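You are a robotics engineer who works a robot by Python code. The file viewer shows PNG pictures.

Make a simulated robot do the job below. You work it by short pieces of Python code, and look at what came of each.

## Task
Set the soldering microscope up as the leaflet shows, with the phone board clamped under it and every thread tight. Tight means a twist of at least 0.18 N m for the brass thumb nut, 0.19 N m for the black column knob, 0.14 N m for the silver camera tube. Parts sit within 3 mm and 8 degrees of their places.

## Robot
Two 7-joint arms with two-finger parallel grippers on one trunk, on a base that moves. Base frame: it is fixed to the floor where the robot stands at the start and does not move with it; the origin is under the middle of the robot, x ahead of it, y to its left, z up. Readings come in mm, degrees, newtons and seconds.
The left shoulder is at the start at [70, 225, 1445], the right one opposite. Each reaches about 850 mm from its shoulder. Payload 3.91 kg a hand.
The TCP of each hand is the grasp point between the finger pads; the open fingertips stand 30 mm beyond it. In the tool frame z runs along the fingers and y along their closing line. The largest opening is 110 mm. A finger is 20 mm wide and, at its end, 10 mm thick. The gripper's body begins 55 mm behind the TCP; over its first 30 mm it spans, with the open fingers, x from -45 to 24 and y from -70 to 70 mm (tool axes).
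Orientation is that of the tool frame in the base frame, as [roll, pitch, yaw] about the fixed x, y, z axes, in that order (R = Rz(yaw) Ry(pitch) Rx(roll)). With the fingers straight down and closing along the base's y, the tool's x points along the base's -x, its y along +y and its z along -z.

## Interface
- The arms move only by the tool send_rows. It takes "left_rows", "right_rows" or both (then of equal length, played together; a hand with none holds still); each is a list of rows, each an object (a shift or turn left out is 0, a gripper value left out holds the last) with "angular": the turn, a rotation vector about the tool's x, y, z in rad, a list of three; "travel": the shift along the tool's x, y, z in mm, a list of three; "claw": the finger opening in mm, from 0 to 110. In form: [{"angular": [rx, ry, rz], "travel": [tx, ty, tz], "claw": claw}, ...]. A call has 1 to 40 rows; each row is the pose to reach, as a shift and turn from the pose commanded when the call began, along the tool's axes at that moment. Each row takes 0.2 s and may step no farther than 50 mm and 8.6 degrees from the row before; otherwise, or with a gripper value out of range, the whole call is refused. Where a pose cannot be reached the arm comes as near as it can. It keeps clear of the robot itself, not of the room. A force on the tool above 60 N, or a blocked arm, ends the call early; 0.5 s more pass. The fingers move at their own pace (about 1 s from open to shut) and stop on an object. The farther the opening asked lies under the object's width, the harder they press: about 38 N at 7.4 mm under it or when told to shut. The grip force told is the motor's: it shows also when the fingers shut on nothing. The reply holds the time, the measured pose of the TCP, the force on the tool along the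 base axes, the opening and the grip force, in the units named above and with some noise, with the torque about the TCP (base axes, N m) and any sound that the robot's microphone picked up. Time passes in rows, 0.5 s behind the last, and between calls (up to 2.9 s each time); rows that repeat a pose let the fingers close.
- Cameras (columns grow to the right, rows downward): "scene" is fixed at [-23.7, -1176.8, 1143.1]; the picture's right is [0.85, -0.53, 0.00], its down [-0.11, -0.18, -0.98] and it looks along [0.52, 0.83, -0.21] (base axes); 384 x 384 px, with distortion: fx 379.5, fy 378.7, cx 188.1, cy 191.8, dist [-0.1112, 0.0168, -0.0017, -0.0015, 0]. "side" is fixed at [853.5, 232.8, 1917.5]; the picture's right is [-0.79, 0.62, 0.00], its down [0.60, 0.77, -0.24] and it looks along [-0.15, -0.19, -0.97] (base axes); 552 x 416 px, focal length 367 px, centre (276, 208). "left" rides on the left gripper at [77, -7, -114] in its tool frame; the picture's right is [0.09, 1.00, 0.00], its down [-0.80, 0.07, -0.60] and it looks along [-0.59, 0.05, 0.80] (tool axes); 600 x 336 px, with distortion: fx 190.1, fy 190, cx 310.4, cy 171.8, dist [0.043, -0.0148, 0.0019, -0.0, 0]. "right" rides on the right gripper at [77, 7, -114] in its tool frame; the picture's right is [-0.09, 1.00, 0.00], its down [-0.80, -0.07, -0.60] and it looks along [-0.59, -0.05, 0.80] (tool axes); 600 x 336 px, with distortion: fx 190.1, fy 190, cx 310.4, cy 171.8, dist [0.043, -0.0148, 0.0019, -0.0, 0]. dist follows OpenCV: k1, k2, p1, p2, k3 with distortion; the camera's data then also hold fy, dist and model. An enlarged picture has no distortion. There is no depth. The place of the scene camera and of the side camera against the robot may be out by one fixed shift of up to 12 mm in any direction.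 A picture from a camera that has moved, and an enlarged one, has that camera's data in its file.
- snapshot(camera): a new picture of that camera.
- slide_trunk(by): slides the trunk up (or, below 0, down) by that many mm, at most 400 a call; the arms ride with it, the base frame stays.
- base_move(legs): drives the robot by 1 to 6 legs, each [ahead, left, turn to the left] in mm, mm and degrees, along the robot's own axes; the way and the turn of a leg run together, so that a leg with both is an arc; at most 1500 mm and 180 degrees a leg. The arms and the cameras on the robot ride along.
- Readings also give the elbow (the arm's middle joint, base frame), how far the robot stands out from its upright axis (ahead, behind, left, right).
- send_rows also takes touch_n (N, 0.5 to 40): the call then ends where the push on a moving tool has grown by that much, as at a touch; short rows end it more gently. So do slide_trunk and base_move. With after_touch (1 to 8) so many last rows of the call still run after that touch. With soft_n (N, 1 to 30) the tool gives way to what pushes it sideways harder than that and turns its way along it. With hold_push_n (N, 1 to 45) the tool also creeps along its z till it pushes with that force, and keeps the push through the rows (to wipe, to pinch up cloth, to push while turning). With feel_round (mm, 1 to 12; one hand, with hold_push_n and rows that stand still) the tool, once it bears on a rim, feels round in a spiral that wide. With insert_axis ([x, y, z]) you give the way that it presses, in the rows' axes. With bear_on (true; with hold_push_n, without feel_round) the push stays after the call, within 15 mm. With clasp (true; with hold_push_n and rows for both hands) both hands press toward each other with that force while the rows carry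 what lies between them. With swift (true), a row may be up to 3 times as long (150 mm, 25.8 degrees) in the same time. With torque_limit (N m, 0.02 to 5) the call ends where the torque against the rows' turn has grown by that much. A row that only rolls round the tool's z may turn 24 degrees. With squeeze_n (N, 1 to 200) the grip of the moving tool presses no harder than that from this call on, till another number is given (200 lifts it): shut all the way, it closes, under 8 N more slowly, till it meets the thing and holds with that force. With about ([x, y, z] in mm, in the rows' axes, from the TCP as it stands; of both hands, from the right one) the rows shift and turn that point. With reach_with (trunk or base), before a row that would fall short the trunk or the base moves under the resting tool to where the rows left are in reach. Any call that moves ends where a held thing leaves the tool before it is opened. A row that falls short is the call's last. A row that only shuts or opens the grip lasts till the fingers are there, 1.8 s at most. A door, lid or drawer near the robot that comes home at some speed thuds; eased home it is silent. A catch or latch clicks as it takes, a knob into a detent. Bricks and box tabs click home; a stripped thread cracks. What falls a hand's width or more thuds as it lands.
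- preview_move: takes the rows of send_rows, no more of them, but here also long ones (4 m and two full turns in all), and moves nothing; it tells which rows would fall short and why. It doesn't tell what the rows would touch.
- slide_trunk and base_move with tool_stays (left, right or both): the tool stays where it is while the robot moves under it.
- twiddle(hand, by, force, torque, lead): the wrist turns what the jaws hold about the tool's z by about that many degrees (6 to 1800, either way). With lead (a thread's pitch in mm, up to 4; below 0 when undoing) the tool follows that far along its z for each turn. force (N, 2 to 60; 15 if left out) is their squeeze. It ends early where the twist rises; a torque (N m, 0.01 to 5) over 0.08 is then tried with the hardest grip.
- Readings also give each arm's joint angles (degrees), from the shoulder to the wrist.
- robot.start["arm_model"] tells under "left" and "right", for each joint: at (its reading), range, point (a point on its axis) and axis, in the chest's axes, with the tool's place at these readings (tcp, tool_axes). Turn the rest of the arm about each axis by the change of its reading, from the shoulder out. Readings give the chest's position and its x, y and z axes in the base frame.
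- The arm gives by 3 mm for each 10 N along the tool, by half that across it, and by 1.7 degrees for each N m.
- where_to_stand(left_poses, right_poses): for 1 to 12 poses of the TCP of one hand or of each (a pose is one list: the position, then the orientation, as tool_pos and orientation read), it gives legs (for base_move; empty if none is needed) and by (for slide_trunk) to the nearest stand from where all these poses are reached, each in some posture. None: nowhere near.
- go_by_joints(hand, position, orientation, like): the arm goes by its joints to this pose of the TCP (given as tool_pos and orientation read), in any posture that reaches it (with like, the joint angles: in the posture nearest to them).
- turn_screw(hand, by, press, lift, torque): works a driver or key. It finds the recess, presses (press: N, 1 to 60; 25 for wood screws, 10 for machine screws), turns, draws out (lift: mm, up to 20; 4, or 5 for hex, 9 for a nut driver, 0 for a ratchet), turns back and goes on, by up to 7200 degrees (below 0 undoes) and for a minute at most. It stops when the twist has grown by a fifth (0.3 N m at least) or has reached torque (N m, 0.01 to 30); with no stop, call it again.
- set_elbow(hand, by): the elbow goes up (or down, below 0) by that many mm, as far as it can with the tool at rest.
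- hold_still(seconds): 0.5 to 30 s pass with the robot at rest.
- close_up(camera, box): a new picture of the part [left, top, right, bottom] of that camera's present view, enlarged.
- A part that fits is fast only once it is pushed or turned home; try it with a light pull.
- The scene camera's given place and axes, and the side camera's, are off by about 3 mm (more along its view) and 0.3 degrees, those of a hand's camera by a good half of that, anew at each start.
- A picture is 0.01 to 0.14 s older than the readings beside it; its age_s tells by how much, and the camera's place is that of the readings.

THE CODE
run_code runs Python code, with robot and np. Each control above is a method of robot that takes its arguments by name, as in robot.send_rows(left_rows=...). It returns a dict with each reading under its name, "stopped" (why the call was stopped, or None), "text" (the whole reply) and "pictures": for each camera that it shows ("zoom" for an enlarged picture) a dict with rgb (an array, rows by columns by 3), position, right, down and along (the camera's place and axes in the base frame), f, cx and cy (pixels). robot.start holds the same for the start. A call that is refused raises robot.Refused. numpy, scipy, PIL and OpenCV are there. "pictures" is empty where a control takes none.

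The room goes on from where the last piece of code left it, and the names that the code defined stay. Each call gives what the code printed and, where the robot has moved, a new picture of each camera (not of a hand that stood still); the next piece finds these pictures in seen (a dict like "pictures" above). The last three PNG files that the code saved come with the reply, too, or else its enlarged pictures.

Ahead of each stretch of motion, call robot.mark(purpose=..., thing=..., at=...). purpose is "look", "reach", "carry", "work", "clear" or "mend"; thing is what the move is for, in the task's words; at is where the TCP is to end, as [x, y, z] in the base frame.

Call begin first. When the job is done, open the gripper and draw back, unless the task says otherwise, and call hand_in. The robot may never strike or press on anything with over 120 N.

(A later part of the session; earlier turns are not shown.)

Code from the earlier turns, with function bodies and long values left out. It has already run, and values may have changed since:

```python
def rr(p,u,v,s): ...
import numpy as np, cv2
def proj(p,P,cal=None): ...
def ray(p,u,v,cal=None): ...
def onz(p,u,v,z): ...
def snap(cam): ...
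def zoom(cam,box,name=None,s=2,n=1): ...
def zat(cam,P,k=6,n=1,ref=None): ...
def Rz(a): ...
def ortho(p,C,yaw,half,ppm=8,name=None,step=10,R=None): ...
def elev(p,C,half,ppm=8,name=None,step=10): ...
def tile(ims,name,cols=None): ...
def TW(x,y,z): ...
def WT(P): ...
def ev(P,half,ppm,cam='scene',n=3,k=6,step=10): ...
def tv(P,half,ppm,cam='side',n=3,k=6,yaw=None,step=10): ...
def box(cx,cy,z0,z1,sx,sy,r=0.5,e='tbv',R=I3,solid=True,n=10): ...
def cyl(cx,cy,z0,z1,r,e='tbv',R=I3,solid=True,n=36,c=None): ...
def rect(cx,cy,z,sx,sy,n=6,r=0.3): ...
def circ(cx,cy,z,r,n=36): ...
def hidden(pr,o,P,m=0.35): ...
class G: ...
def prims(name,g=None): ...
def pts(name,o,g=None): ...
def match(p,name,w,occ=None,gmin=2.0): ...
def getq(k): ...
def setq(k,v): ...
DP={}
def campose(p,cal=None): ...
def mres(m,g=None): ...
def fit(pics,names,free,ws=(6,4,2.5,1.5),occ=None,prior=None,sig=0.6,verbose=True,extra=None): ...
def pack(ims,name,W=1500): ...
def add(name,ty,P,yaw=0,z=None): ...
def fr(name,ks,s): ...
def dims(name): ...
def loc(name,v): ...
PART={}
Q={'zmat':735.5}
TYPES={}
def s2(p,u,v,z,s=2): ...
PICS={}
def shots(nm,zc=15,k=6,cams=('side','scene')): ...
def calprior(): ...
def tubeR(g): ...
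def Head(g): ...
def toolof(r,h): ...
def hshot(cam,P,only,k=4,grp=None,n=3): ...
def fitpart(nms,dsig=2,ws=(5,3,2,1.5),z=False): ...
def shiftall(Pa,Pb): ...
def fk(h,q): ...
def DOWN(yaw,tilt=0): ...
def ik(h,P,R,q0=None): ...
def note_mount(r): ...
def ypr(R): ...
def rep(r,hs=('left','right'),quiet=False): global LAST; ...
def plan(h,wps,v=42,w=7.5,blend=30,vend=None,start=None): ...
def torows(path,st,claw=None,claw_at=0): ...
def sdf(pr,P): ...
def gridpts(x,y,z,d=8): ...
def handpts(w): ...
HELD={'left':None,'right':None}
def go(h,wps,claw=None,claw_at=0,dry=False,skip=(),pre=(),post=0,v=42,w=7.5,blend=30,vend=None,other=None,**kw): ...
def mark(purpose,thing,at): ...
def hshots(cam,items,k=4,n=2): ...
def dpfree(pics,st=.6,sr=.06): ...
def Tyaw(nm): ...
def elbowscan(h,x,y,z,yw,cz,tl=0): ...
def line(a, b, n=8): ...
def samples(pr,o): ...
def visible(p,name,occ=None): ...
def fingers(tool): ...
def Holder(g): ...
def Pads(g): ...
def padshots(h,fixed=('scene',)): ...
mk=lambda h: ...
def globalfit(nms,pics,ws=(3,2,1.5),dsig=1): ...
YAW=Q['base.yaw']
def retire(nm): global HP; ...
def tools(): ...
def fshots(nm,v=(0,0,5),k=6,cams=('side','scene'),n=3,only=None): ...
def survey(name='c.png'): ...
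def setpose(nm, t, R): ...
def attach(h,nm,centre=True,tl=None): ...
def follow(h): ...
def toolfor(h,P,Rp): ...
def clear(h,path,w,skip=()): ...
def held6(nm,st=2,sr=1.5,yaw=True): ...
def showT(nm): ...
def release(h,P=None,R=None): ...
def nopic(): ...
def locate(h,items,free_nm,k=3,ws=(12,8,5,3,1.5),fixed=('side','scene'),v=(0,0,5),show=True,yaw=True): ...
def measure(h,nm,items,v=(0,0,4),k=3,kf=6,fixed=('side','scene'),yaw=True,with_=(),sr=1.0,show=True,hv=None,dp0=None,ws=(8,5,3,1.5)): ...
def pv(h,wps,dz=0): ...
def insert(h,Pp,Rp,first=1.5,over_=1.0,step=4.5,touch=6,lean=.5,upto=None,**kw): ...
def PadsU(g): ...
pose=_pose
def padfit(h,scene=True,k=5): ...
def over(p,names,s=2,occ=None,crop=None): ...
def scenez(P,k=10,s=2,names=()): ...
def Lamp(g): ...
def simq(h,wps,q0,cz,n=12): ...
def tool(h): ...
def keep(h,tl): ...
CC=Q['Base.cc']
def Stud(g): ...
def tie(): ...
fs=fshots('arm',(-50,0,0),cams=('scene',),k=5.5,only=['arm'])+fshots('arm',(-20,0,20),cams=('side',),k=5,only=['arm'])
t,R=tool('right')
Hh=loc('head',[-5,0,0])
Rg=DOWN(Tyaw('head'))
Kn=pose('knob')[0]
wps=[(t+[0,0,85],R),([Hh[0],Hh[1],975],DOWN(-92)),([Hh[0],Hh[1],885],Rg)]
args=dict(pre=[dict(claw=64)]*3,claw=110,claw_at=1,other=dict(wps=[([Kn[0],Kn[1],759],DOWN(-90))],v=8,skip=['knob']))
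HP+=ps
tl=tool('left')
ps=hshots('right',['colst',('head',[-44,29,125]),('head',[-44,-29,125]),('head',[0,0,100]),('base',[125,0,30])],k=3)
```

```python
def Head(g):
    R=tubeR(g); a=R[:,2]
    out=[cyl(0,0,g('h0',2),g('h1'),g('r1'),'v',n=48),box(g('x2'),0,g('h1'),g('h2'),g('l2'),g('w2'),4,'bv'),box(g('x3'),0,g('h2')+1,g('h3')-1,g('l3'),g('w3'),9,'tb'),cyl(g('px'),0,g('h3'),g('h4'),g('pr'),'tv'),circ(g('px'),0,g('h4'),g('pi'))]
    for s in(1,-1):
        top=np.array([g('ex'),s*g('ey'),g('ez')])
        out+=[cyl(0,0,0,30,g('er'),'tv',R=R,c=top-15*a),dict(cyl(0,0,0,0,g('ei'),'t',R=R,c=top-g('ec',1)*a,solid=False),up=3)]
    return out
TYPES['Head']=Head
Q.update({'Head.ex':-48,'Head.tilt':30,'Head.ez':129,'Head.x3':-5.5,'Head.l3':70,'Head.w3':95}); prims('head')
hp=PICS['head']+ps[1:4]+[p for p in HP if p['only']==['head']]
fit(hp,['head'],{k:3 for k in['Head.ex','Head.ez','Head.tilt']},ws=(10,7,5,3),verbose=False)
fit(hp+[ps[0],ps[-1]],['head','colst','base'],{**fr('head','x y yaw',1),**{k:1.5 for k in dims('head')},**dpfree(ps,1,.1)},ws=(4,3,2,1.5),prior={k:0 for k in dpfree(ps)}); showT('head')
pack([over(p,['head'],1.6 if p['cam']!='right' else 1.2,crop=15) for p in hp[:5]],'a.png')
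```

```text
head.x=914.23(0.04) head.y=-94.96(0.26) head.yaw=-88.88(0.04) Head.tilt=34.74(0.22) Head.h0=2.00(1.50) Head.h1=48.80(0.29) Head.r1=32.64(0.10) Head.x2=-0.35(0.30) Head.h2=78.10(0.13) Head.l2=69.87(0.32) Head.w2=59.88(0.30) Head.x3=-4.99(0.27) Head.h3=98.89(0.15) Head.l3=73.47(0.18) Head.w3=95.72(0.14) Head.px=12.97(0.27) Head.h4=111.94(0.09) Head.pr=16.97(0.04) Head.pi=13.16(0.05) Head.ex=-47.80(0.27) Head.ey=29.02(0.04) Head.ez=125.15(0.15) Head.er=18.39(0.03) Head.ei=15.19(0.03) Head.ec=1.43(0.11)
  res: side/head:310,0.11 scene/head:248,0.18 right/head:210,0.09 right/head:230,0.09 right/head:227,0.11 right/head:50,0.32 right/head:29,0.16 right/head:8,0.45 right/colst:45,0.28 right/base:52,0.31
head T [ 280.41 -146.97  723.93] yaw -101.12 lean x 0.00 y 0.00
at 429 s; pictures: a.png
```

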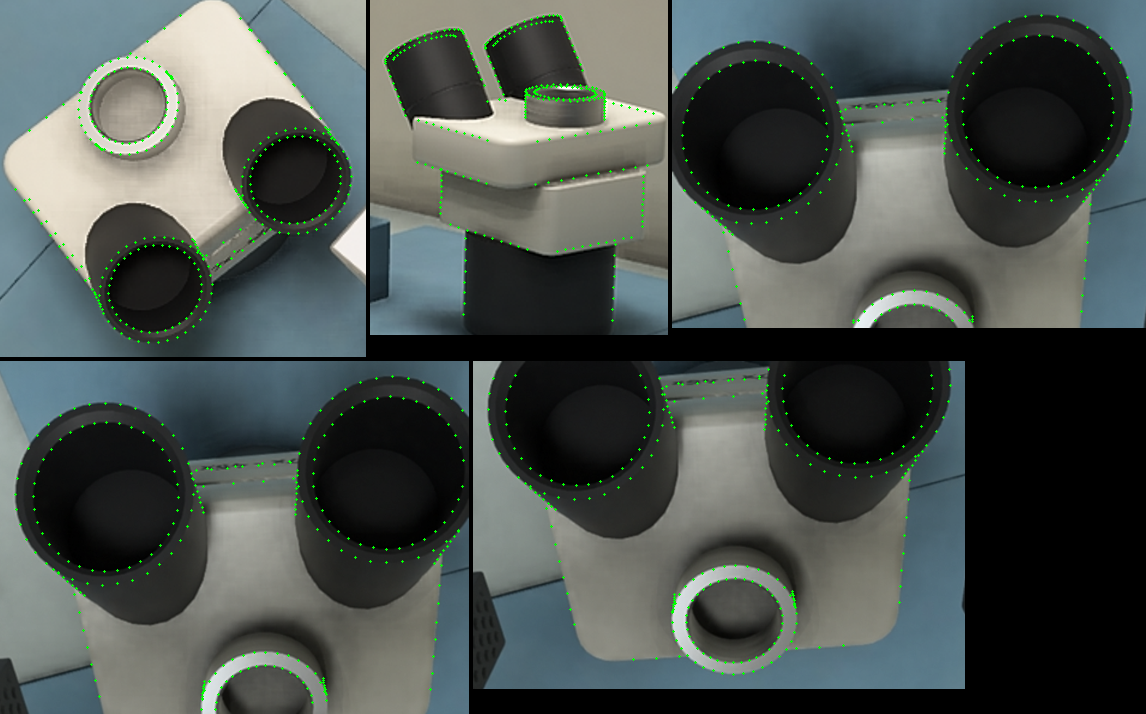

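```python
Q['Head.tilt']=35; HP+=ps; tr=tool('right')
r=rep(robot.send_rows(left_rows=[dict(claw=0)]),['left']); keep('left',tl); keep('right',tr)
attach('left','knob',tl=tl); HELD['left'][1][1]=0
t,R=tl; Rt=DOWN(-60); Pt=TW(CC,0,968)-Rt@HELD['left'][1]
Hh=loc('head',[-4,0,0]); Rg=DOWN(Tyaw('head'))
wps=[(t+[0,0,130],R),(TW(115,120,1020),DOWN(-70)),(Pt+[0,0,18],Rt),(Pt,Rt)]
args=dict(v=38,other=dict(wps=[([Hh[0],Hh[1],834],Rg)],v=8,skip=['head']))
go('left',wps,dry=True,**args); nopic()
```

```text
t=430.2 stopped=None  {'left_mean force': [-0.03, -0.13, 0.37], 'right_mean force': [-0.05, -0.01, -0.18], "left joints allow a turn about the tool's z of": [220.0, -290.0]}
   left T [ 69.21 238.   758.69] ypr [-89.81  -0.07  -0.07] F [-0.31 -0.03  0.1 ] M [ 0.01 -0.02 -0.01] w 46.8 38.0 q [  50   37 -121   66  -27  -10   32]
knob in tool [-0.33 -0.43 35.02]
left 15 rows; clear *mat:11 mat:16 *col:19 *arm:19 col:22 arm:24
right 9 rows; clear wall:61 colst:76 mat:80 arm:80 base:87 sleeve:96
   every row is in reach
at 430 s; pictures: scene, left, side, a.png
```

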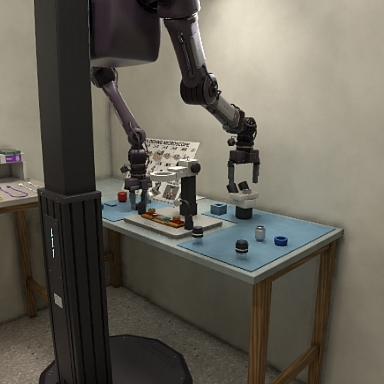

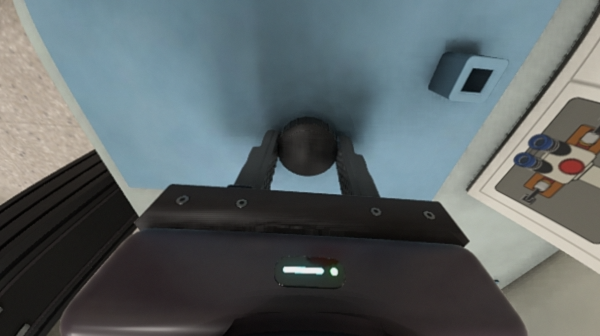

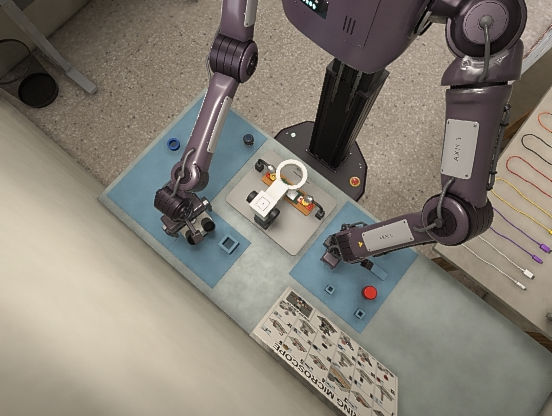

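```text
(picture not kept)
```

```python
mark('carry','black column knob',Pt)
r=go('left',wps,**args)
fs=fshots('arm',(-50,0,0),cams=('scene',),k=5.5,only=['arm','col'])+fshots('arm',(-60,0,20),cams=('side',),k=5,only=['arm'])
fit(fs,['arm'],held6('arm',1,.4),ws=(3,1.5)); showT('arm')
ps,hp,fs=measure('left','knob',[('arm',[0,25,30]),('arm',[-100,0,20]),('lamp1',[0,0,0]),'lst1'],v=(0,0,8),yaw=False,sr=.4,k=3)
scenez(TW(CC,0,962),k=10,s=2,names=['knob','col']).save('b.png')
```

```text
t=434.2 stopped=None  {"left joints allow a turn about the tool's z of": [290.0, -70.0], "right joints allow a turn about the tool's z of": [80.0, -310.0]}
   left T [ 124.69    2.37 1002.03] ypr [-60.16   0.01  -0.06] F [ 0.08  0.39 -0.1 ] M [-0.02  0.01  0.  ] w 46.8 37.7 q [  76   22 -107   96  -69  -16  103]
   right T [ 282.07 -143.99  833.05] ypr [-100.91   -0.04   -0.14] F [ 0.59  0.38 -0.8 ] M [0.01 0.02 0.01] w 110.2 0.1 q [ 38 -12  -8  20   8 -59 107]
arm.x=730.62(0.10) arm.y=15.91(0.16) arm.z=892.99(0.09) arm.rx=0.13(0.12) arm.ry=-0.59(0.06) arm.yaw=12.30(0.10)
  res: scene/arm:360,0.39 side/arm:92,0.61
arm T [124.49   0.34 892.99] yaw 0.05 lean x -0.60 y 0.00
out of view lamp1
out of view lst1
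knob.x=730.50(0.12) knob.y=16.20(0.13) knob.z=968.67(0.14) knob.rx=-0.11(0.30) knob.ry=0.08(0.29)
  res: left/arm:155,0.45 left/arm:145,0.31 left/knob:48,0.47 scene/knob:80,0.31
DP [-1.27  1.78 -0.9  -0.    0.05 -0.  ] vs carried [-0.01 -0.1   0.04] tool [ 124.27    0.97 1003.82] [-60.13  -0.02  -0.08]
knob T [124.44   0.64 968.67] yaw 17.51 lean x 0.10 y 0.09
at 434 s; pictures: scene, right, left, side, a.png, b.png
```

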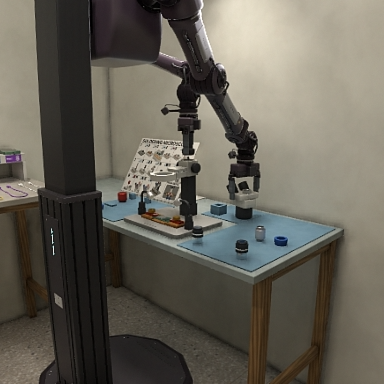

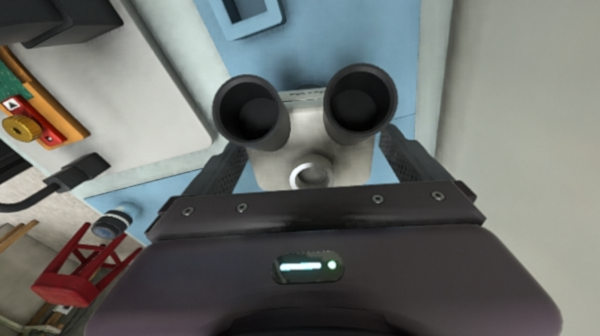

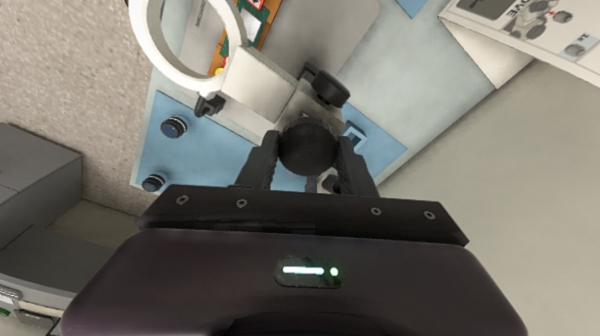

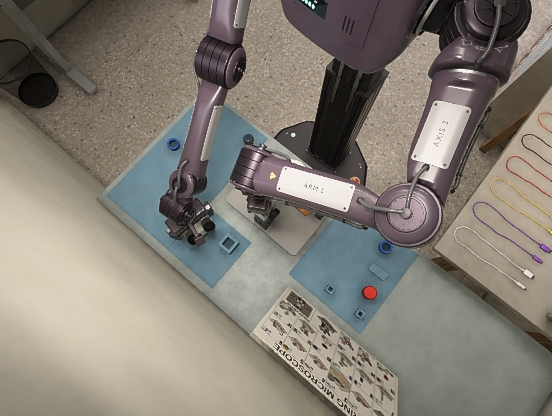

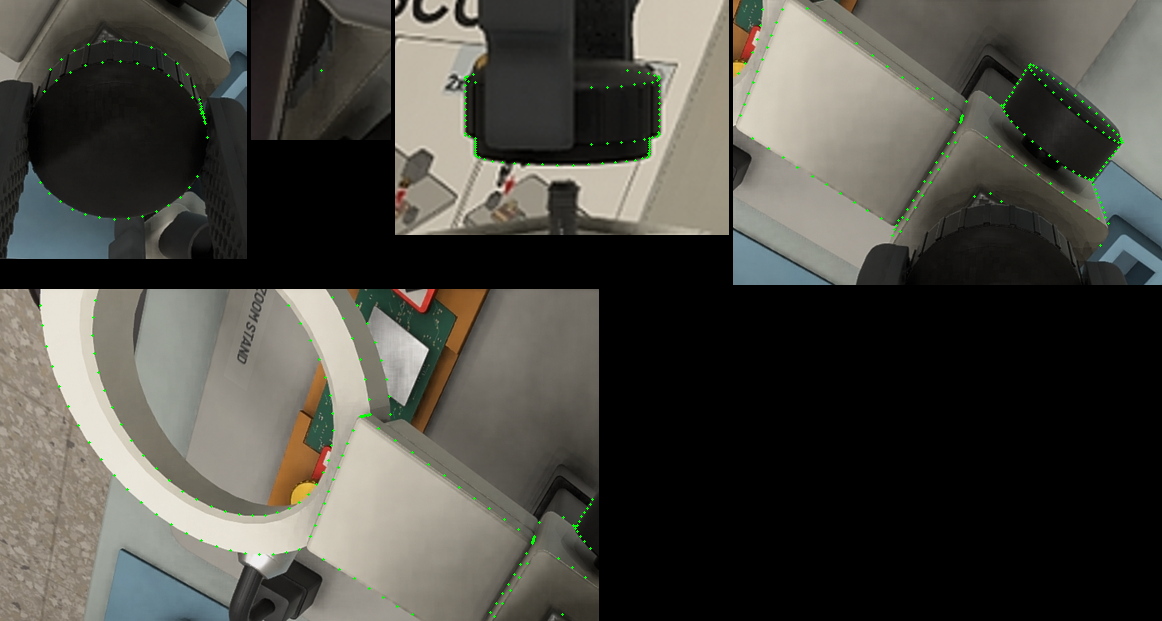

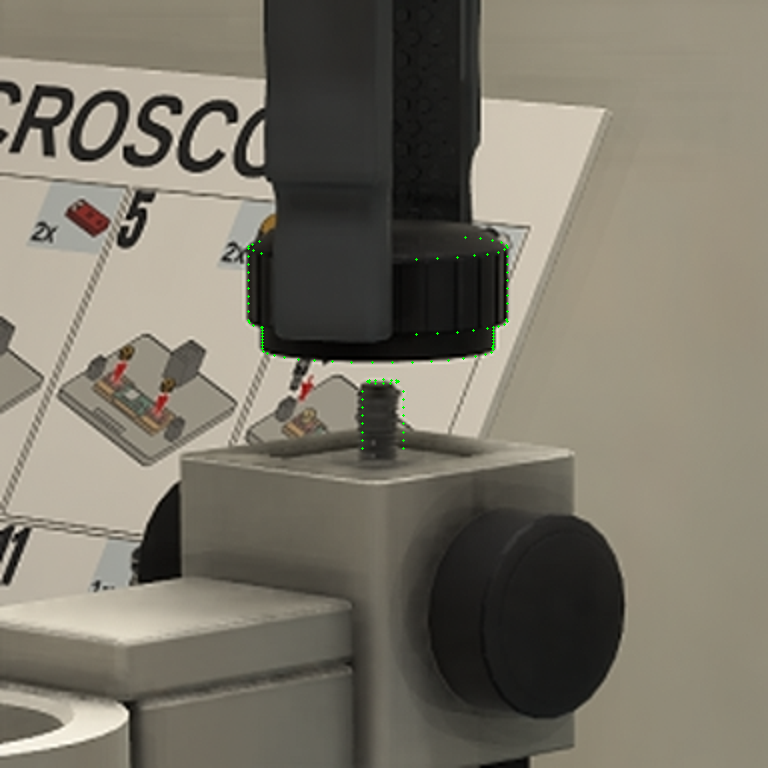

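```python
mark('carry','black column knob',TW(124.2,0.2,990))
r=insert('left',TW(124.2,0.25,950),Rz(Q['knob.yaw']),first=2,step=1.8,touch=4,lean=.3)
fs=fshots('knob',(0,0,8),cams=('scene',)); fit(fs,['knob'],{'knob.z':2,'knob.x':.4,'knob.y':.4},ws=(5,3,1.5)); showT('knob')
scenez(TW(CC,0,960),k=12,s=1.6,names=['knob']).save('a.png')
```

```text
to go 18.7 lateral [-0.24 -0.39  0.  ]
t=437.0 stopped=stopped in row 11 (left hand): the force on the tool changed by as much as was asked; the commanded pose now lies on the row's line, as far along as the tool got  {"left joints allow a turn about the tool's z of": [290.0, -80.0], 'stopped in row 11 (left hand)': "the force on the tool changed by as much as was asked; the commanded pose now lies on the row's line, as far along as the tool got"}
   left T [123.87   0.28 988.98] ypr [-60.06  -0.05   0.02] F [0.2  0.47 0.  ] M [-0.02 -0.04 -0.01] w 46.8 38.0 q [  74   21 -107   94  -68  -16  102]
knob T [124.06  -0.11 953.83] yaw 17.58 lean x 0.07 y 0.19
knob.z=954.31(0.15) knob.x=730.25(0.24) knob.y=15.39(0.34)
  res: scene/knob:76,0.27
knob T [124.02  -0.1  954.31] yaw 17.58 lean x 0.07 y 0.19
at 437 s; pictures: scene, left, side, a.png
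```

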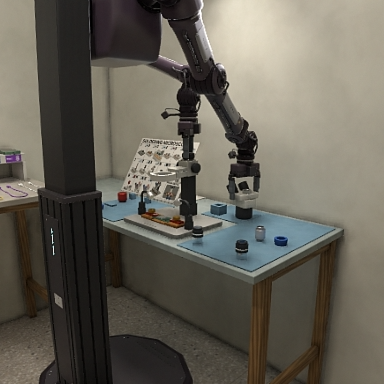

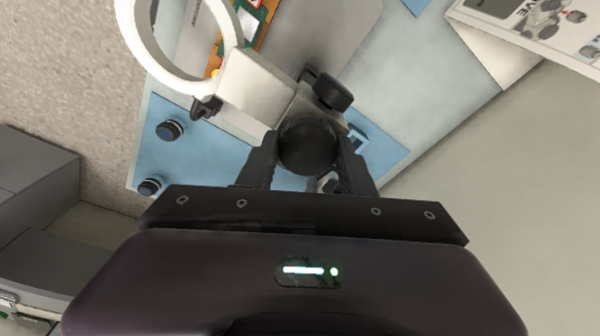

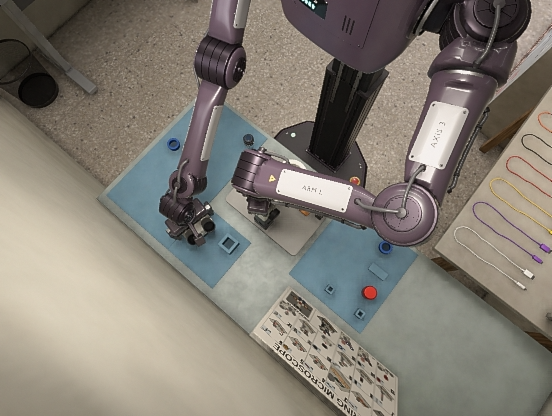

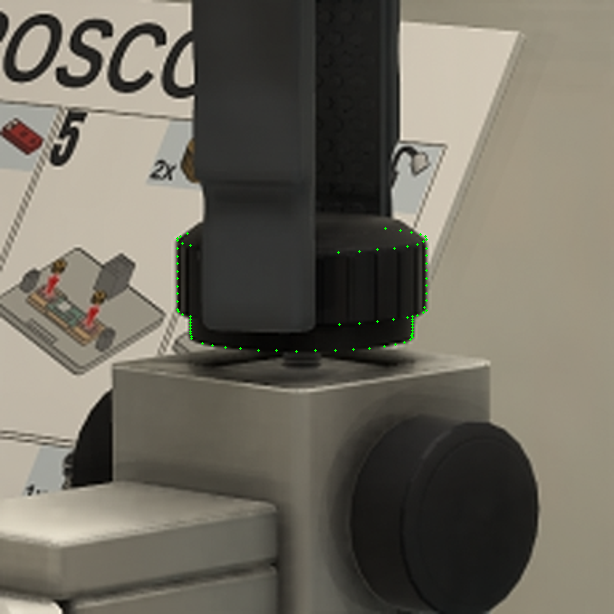

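```python
mark('work','black column knob',TW(124.2,0,984))
release('left')
r=rep(robot.twiddle(hand='left',by=1800,force=15,torque=0.28,lead=1.25),['left'])
def knobz():
    fs=fshots('knob',(0,0,8),cams=('scene',)); fit(fs,['knob'],{'knob.z':3,'knob.x':.6,'knob.y':.6},ws=(8,5,3,1.5)); showT('knob')
Q['knob.z']-=r['fingers rolled']/360*1.25; knobz()
scenez(TW(CC,0,955),k=10,s=1.6,names=['knob']).save('a.png')
```

```text
t=503.5 stopped=None  {'left_mean force': [0.17, 0.42, -0.15], 'right_mean force': [-0.04, 0.05, 0.2], 'fingers rolled': 1170.0, 'strokes': 7}
   left T [124.75  -1.88 984.78] ypr [29.82 -0.18  0.3 ] F [ 0.34  0.13 -0.3 ] M [ 0.01 -0.01  0.  ] w 71.2 0.0 q [  84   16 -121   95  -58   -9 -162]
knob.z=950.03(0.14) knob.x=730.09(0.34) knob.y=15.42(0.51)
  res: scene/knob:97,0.38
knob T [123.87  -0.04 950.03] yaw 17.58 lean x 0.07 y 0.19
at 504 s; pictures: scene, left, side, a.png
```

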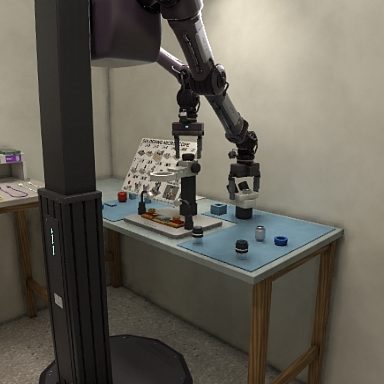

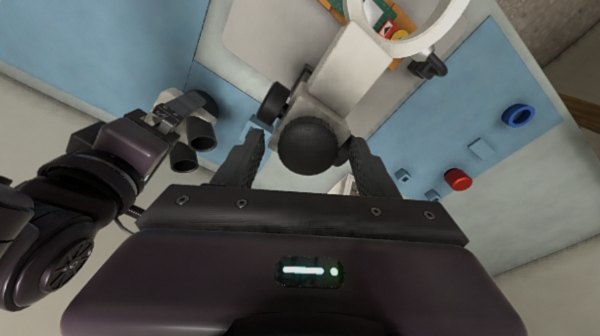

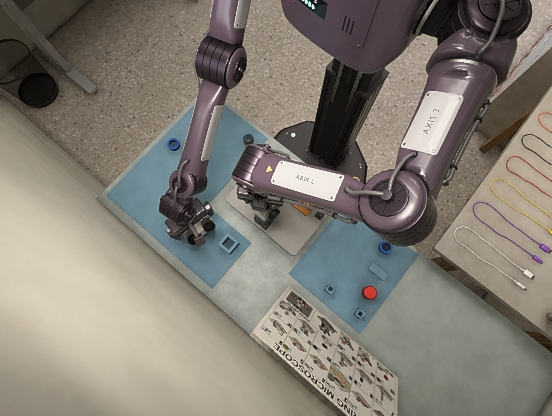

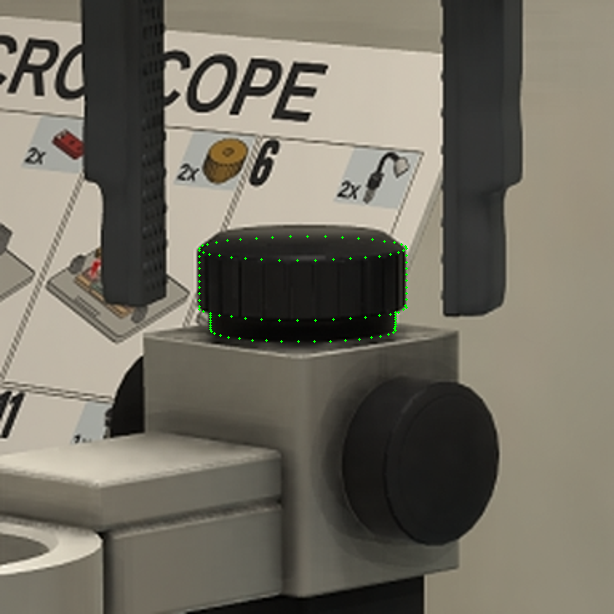

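```python
r=rep(robot.twiddle(hand='left',by=720,force=15,torque=0.28,lead=1.25),['left'])
Q['knob.z']=949.1; knobz()
fs=fshots('arm',(-50,0,0),cams=('scene',),k=5.5,only=['arm'])+fshots('arm',(-60,0,20),cams=('side',),k=5,only=['arm'])
fit(fs,['arm'],held6('arm',1,.4),ws=(3,1.5)); showT('arm')
scenez(TW(80,0,930),k=6,s=2,names=['knob','arm']).save('a.png')
```

```text
t=539.7 stopped=the twist at the wrist rose to the torque asked for  {'left_mean force': [-0.07, 0.0, -0.28], 'right_mean force': [0.04, 0.11, -0.21], 'fingers rolled': 260.0, 'strokes': 4}
   left T [127.59  -1.19 984.  ] ypr [177.1    0.21   0.05] F [-0.35  0.28  0.2 ] M [ 0.03 -0.01 -0.03] w 71.3 0.0 q [ 62  23 -92  91 -77 -26 -28]
knob.z=949.24(0.15) knob.x=730.39(0.35) knob.y=15.24(0.52)
  res: scene/knob:71,0.29
knob T [124.13  -0.28 949.24] yaw 17.58 lean x 0.07 y 0.19
arm.x=731.01(0.08) arm.y=15.77(0.17) arm.z=893.10(0.12) arm.rx=0.21(0.13) arm.ry=-0.46(0.06) arm.yaw=12.76(0.09)
  res: scene/arm:324,0.34 side/arm:89,0.23
arm T [124.85   0.11 893.1 ] yaw 0.51 lean x -0.49 y -0.11
at 540 s; pictures: scene, left, side, a.png
```

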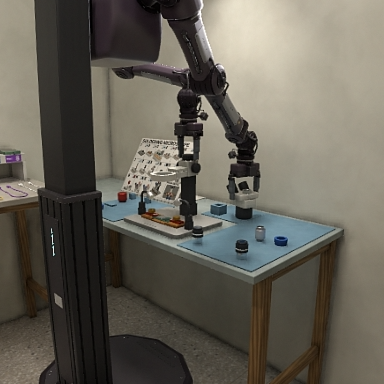

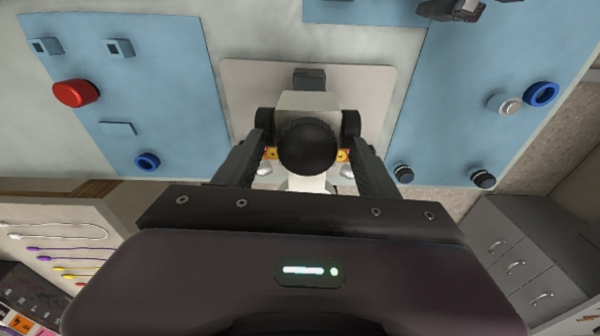

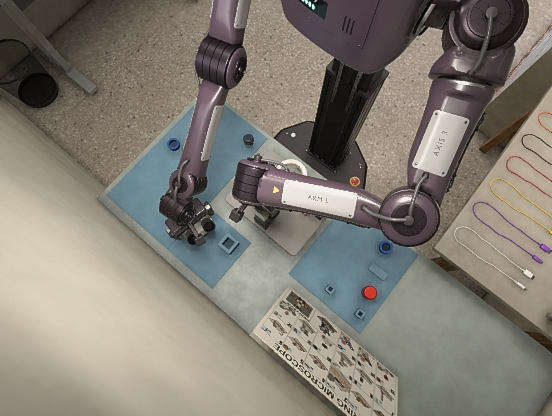

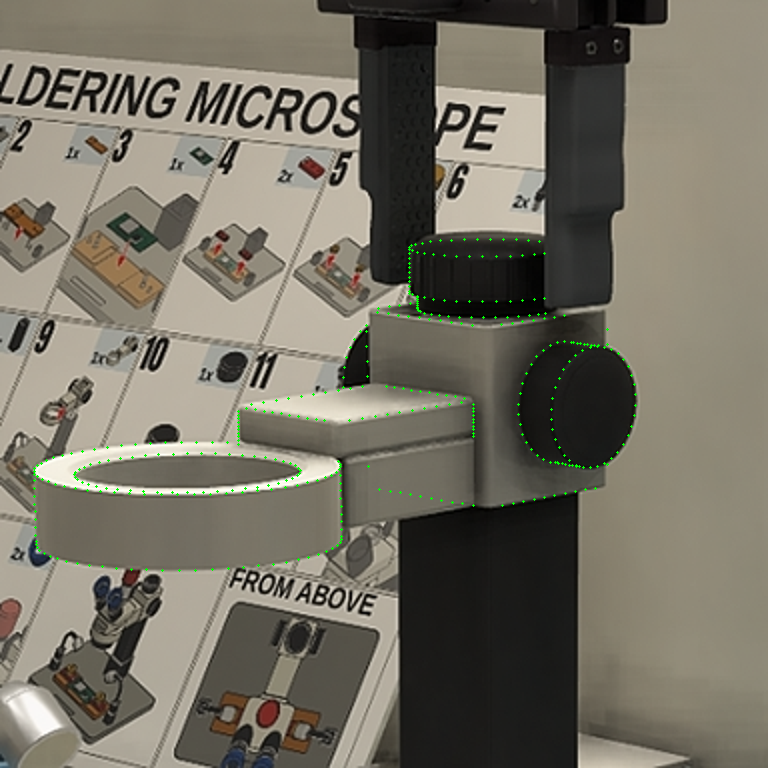

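```python
t,R=tool('left'); Cm=pose('cam')[0]
for yw in(-150,-120,-90):
    print(yw,pv('left',[(125,0,1035,-183),(110,250,1000,(yw-183)/2),(96,397,850,yw),(96,397,772,yw),(96,397,850,yw),(60,200,1090,yw),(13,0,1085,yw),(13,0,1048,yw)])[:200])
wps=[(t+[0,0,55],R),(TW(110,250,1000),DOWN(-150)),([Cm[0],Cm[1],860],DOWN(-122)),([Cm[0],Cm[1],810],DOWN(-120))]
go('left',wps,dry=True,claw=60,claw_at=1.2); nopic()
```

```text
-150 every row is in reach
-120 every row is in reach
-90 every row is in reach
left 16 rows; clear knob:5 arm:17 cam:18 col:23 lst2:38 mat:56
   every row is in reach
at 540 s; pictures: scene, side, a.png
```

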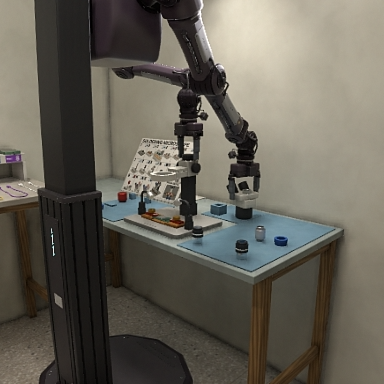

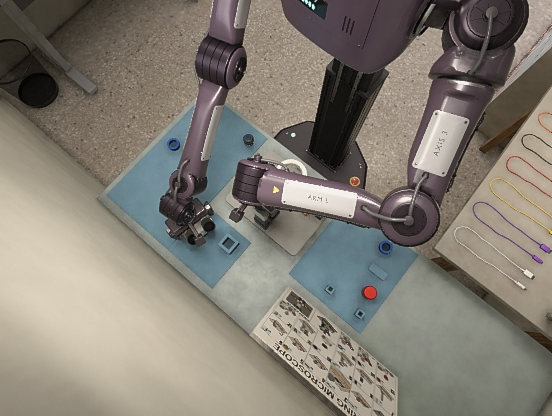

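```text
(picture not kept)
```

```python
mark('reach','red camera',[Cm[0],Cm[1],810])
r=go('left',wps,claw=60,claw_at=1.2)
ps=hshots('right',['colst',('head',[-44,0,125]),('head',[0,0,100]),('base',[125,0,30]),'nutR'],k=2.5)
fit(ps,list(PART),dpfree(ps,1.5,.1),ws=(12,8,5,3,1.5),prior={k:0 for k in dpfree(ps)})
tr=tool('right'); print('head grip point in tool',tr[1].T@(loc('head',[-4,0,110])-tr[0]),ypr(tr[1]),Tyaw('head'))
fs=fshots('arm',(-50,0,0),cams=('scene',),k=5.5,only=['arm'])+fshots('arm',(-60,0,20),cams=('side',),k=5,only=['arm'])
fit(fs,['arm'],held6('arm',1,.4),ws=(3,1.5)); showT('arm'); print('ring',WT(loc('arm',[-Q['Arm.L'],0,Q['Arm.rh']])))
nopic()
```

```text
t=543.9 stopped=None  {"left joints allow a turn about the tool's z of": [170.0, -360.0]}
   left T [ 96.07 396.88 810.35] ypr [-120.11   -0.06   -0.28] F [ 0.  0. -1.] M [ 0.    0.02 -0.02] w 60.2 0.1 q [  49   54 -108   62  -33    0  -18]
out of view colst
out of view base

  res: right/head:221,0.13 right/head:170,0.14 right/nutR:102,0.51
head grip point in tool [-0.36 -0.74 -0.62] [-100.96    0.12   -0.1 ] -101.12346539428835
arm.x=731.14(0.06) arm.y=15.64(0.11) arm.z=892.91(0.10) arm.rx=0.24(0.11) arm.ry=-0.41(0.05) arm.yaw=12.74(0.05)
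  res: scene/arm:322,0.32 side/arm:360,0.28
arm T [124.94  -0.04 892.91] yaw 0.49 lean x -0.45 y -0.14
ring [ -0.23  -1.16 913.8 ]
at 544 s; pictures: scene, left, side, a.png
```

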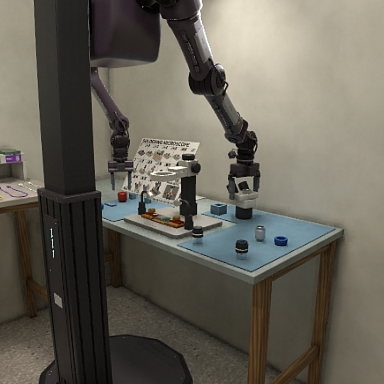

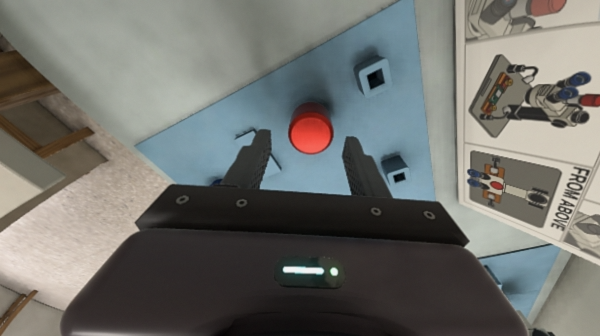

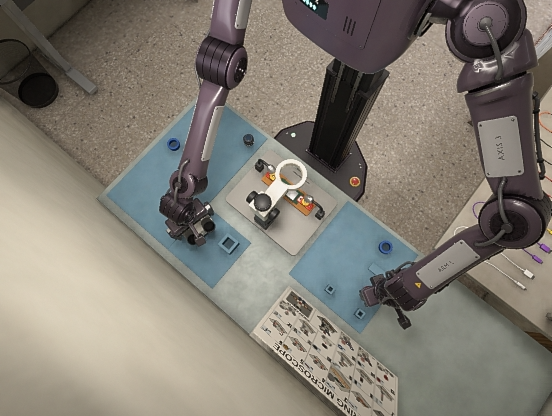

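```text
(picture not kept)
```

```python
mark('reach','microscope head',tr[0])
r=rep(robot.send_rows(right_rows=[dict(claw=0)]),['right']); keep('right',tr)
attach('right','head',tl=tr); HELD['right'][1][1]=0
t,R=tr; RING=loc('arm',[-Q['Arm.L'],0,Q['Arm.rh']])
Pt,Rt=toolfor('right',RING+[0,0,7],Rz(YAW))
wps=[(t+[0,0,70],R),(TW(170,-195,1000),DOWN(-60)),(TW(25,-130,1048),DOWN(-12)),(Pt+[0,0,18],Rt),(Pt,Rt)]
go('right',wps,dry=True,v=32,w=6); nopic()
```

```text
t=545.3 stopped=None  {'left_mean force': [0.06, 0.02, 0.13], 'right_mean force': [-0.81, 0.03, 0.09], "right joints allow a turn about the tool's z of": [80.0, -310.0]}
   right T [ 281.43 -142.72  832.84] ypr [-100.91    0.34   -0.21] F [-2.26  0.9  -0.2 ] M [ 0.01  0.05 -0.02] w 95.6 38.2 q [ 38 -12  -7  20   8 -59 107]
head in tool [ -4.51  -0.48 109.37]
right 25 rows; clear *arm:7 *mat:11 *colst:53 wall:59 *knob:62 *col:74
   every row is in reach
at 545 s; pictures: scene, right, side, a.png
```

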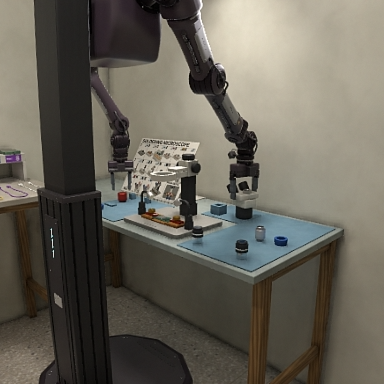

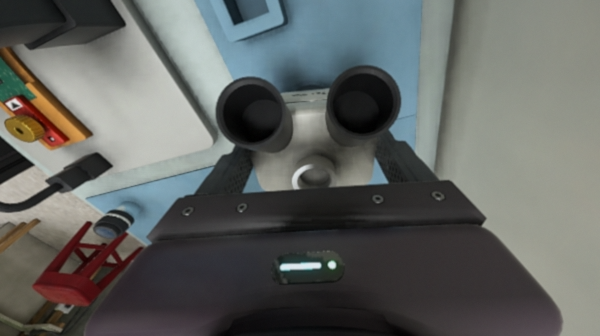

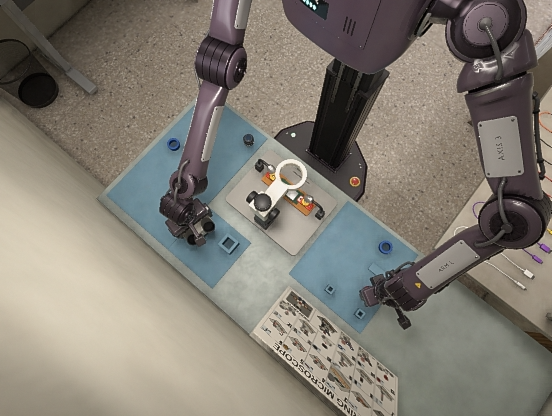

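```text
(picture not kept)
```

```python
wps[-2]=(Pt+[0,0,22],Rt); wps[-1]=(Pt+[0,0,3],Rt)
mark('carry','microscope head',Pt)
r=go('right',wps,v=32,w=6)
follow('right')
ps=hshots('right',[('lamp2',[0,0,0]),('lamp1',[0,0,0]),'eye1','eye2','tube','cupL'],k=4); z0={k:0 for k in dpfree(ps)}
fit(ps,list(PART),dpfree(ps,1.5,.1),ws=(12,8,5,3,1.5),prior=z0,verbose=False); follow('right'); showT('head')
p2=hshots('right',[('head',[-44,0,120])],k=2.5); fs=fshots('head',(0,0,50),cams=('scene',),k=5.5,only=['head','arm'])+fshots('head',(20,0,50),cams=('side',),k=5,only=['head','arm'])
f=held6('head',2,.8); pri={**z0,**{k:Q[k] for k in f}}
fit(p2+fs,['head'],f,ws=(8,5,3),prior=pri,verbose=False)
fit(ps+p2+fs,list(PART),{**f,**dpfree(ps,1.5,.1)},ws=(3,1.5),prior=pri); showT('head'); print(WT(RING),WT(tool('right')[0]),ypr(tool('right')[1]))
pack([over(fs[0],['head','arm'],2,crop=30),over(fs[1],['head','arm'],1.5,crop=20),over(p2[0],['head'],1,crop=20)],'a.png')
```

```text
t=550.7 stopped=None  {"right joints allow a turn about the tool's z of": [150.0, -30.0]}
   right T [  -5.02   -3.5  1034.31] ypr [-0.23 -0.09  0.12] F [-0.72  0.46 -8.8 ] M [ 0.01  0.06 -0.02] w 95.6 37.9 q [  -8    0  -46  112  -21 -107   66]
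head T [ -1.7   -2.15 924.85] yaw -0.27 lean x -0.15 y 0.01
head.x=608.46(0.16) head.y=-13.11(0.21) head.z=925.35(0.08) head.rx=-0.22(0.10) head.ry=-0.12(0.08) head.yaw=12.06(0.05)
  res: right/lamp1:17,0.65 right/eye1:148,0.44 right/eye2:149,0.46 right/tube:101,0.49 right/cupL:128,0.17 right/head:209,0.18 scene/head:249,0.46 scene/arm:268,0.48 side/head:69,0.26 side/arm:233,0.33
head T [ -1.04  -2.11 925.35] yaw -0.19 lean x -0.07 y 0.24
[ -0.23  -1.16 913.8 ] [  -6.15   -2.06 1034.18] [-0.11 -0.03  0.14]
at 551 s; pictures: scene, right, side, a.png
```

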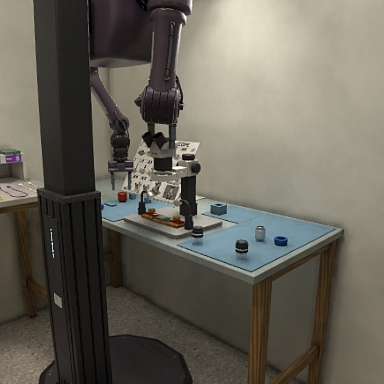

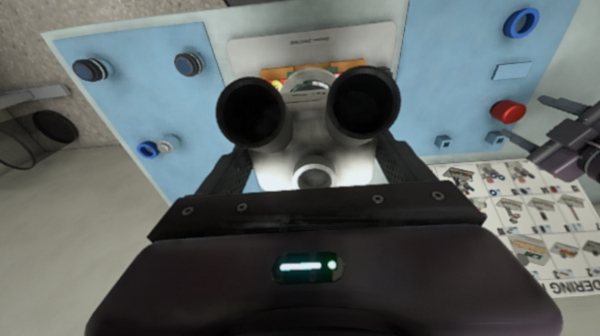

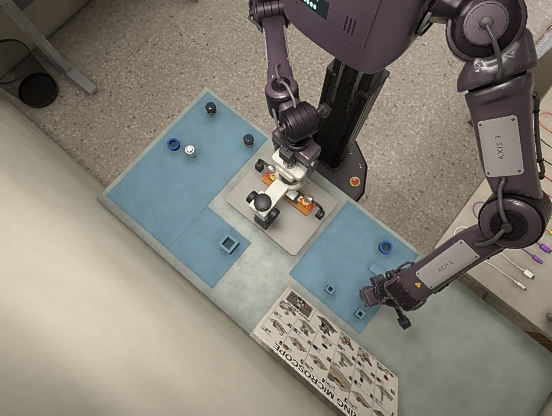

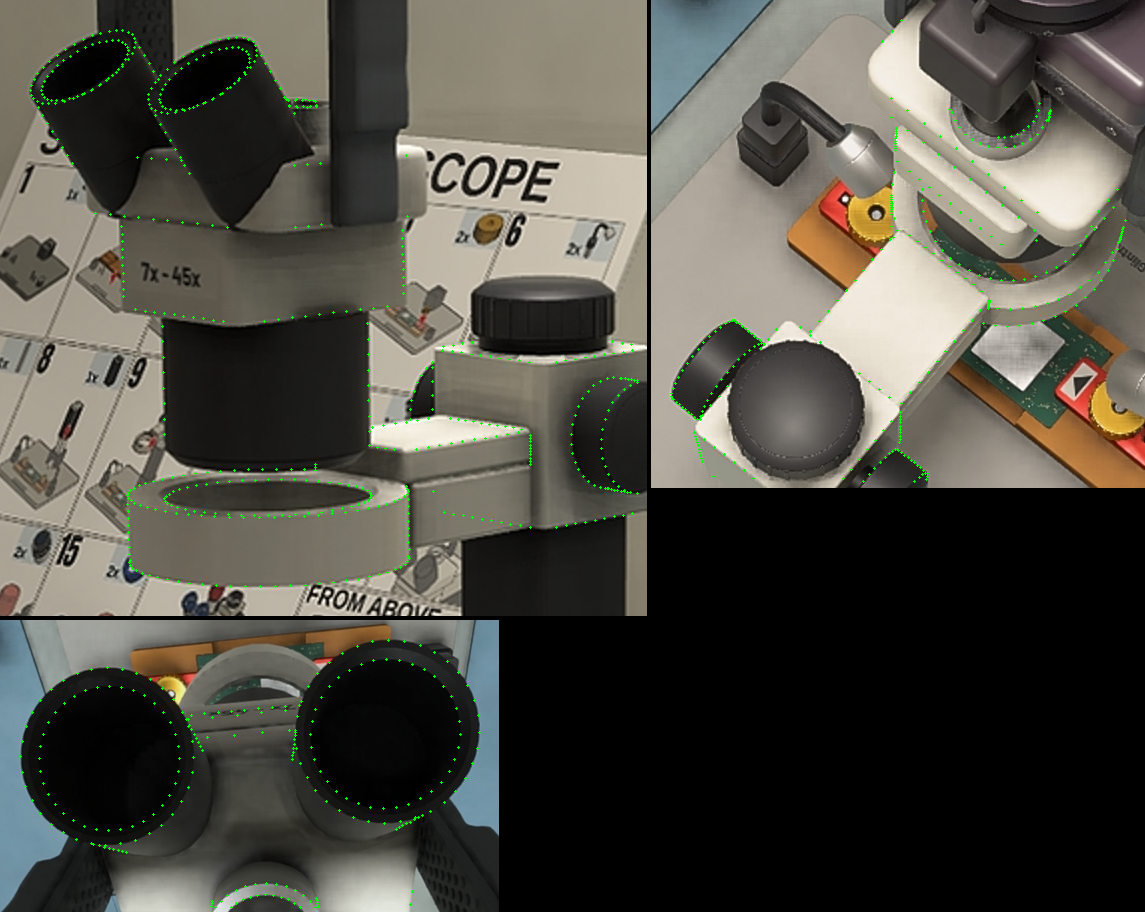

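```python
mark('carry','microscope head',TW(-5,-1,974))
r=insert('right',[RING[0],RING[1],865.1],Rz(YAW+.3),first=4,over_=2.5,touch=14,lean=.6,step=5)
fs=fshots('head',(0,0,50),cams=('scene',),k=5.5,only=['head','arm'])+fshots('head',(20,0,50),cams=('side',),k=5,only=['head','arm'])
fit(fs,['head','arm'],{**held6('head',2,.6),**held6('arm',.7,.5)},ws=(5,3,1.5)); showT('head');showT('arm')
pack([over(fs[0],['head','arm'],2,crop=30)],'a.png')
```

```text
to go 60.2 lateral [0.81 0.95 0.  ]
t=554.1 stopped=None  {"right joints allow a turn about the tool's z of": [170.0, -60.0]}
   right T [ -4.66  -0.86 974.06] ypr [ 0.4  -0.43 -0.07] F [-1.1  -0.37 -1.9 ] M [ 0.08 -0.26  0.  ] w 95.6 38.2 q [ -6   4 -48 103 -20 -96  69]
head T [  1.2   -0.47 865.27] yaw 0.32 lean x -0.46 y 0.04
head.x=608.05(0.23) head.y=-11.24(0.29) head.z=865.49(0.10) head.rx=-0.07(0.14) head.ry=-0.15(0.12) head.yaw=12.35(0.16) arm.x=730.41(0.08) arm.y=15.46(0.14) arm.z=893.09(0.12) arm.rx=0.37(0.15) arm.ry=-0.72(0.06) arm.yaw=12.25(0.07)
  res: scene/head:253,0.40 scene/arm:232,0.38 side/head:74,0.21 side/arm:254,0.33
head T [ -1.04  -0.2  865.49] yaw 0.11 lean x -0.13 y 0.10
arm T [124.2   -0.06 893.09] yaw 0.00 lean x -0.79 y -0.20
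at 554 s; pictures: scene, right, side, a.png
```

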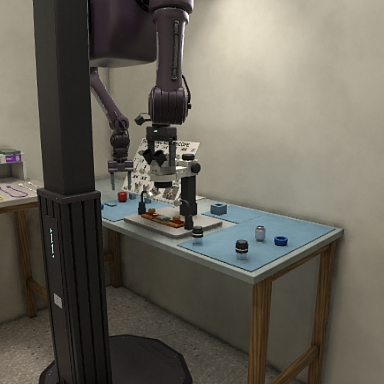

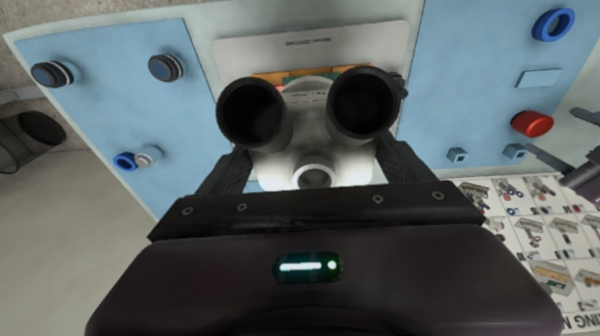

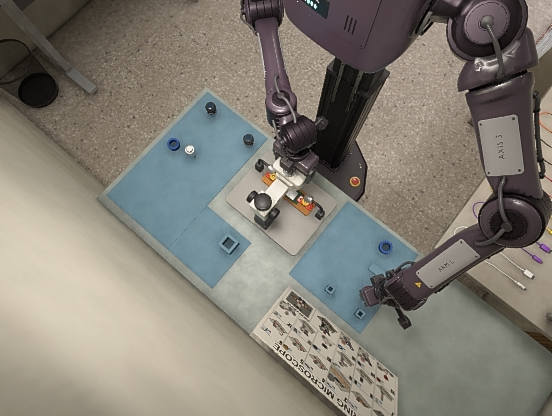

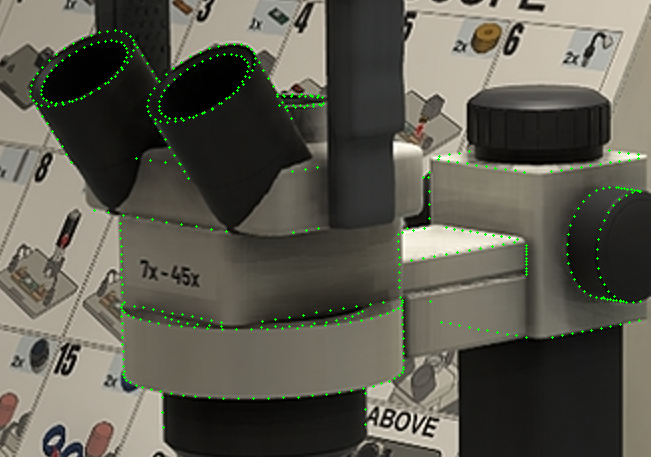

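```python
release('right')
HP+=locate('left',['cam','lst1','lst2'],'cam',yaw=False,fixed=('scene',),show=False,v=(0,0,20))
t,R=tool('right'); Tb=pose('tube')[0]; Cm=pose('cam')[0]
wps=[(t+[0,0,78],R),(TW(80,-260,990),DOWN(-20)),([Tb[0],Tb[1],880],DOWN(-30)),([Tb[0],Tb[1],812],DOWN(-30))]
args=dict(pre=[dict(claw=110)]*3,claw=48,claw_at=1.6,other=dict(wps=[([Cm[0],Cm[1],774],DOWN(-120))],v=8,skip=['cam']))
go('right',wps,dry=True,**args)
for yw in(-60,-30,0): print(yw,pv('right',[(-5,0,1052,0),(80,-260,990,-20),(106,-346,880,-30),(106,-346,776,-30),(106,-346,850,-30),(50,-150,1040,yw),(12,0,1050,yw),(12,0,1020,yw)])[:200])
nopic()
```

```text
cam.x=618.86(0.11) cam.y=397.64(0.15)
  res: left/cam:68,0.42 left/lst1:39,0.21 left/lst2:77,0.32 scene/cam:103,0.36
DP [-2.39  0.52 -0.59 -0.03  0.01 -0.02] moved [-0.    0.26  0.  ] tool [ 93.45 398.24 811.29] [-120.08   -0.07   -0.25]
right 19 rows; clear head:-7 tube:17 arm:43 cupR:43 mat:58 knob:85
left 8 rows; clear mat:20 lst2:22 lst1:59 cupL:99 leaflet:100 lamp1:226
   every row is in reach
-60 every row is in reach
-30 every row is in reach
0 every row is in reach
at 554 s; pictures: scene, side, a.png
```

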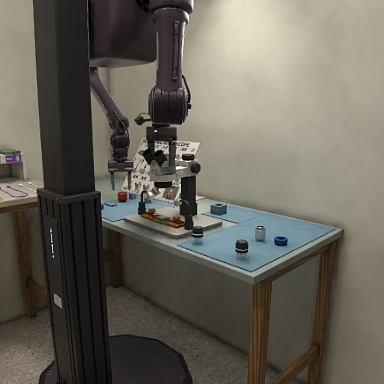

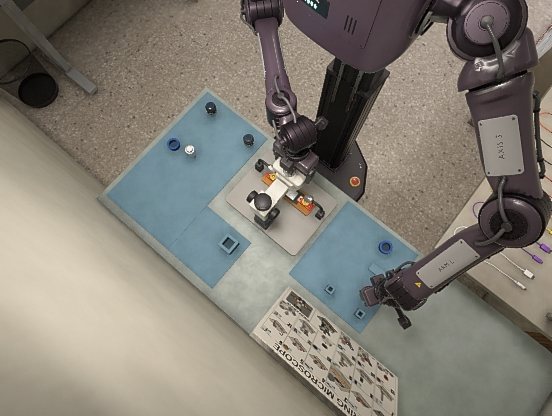

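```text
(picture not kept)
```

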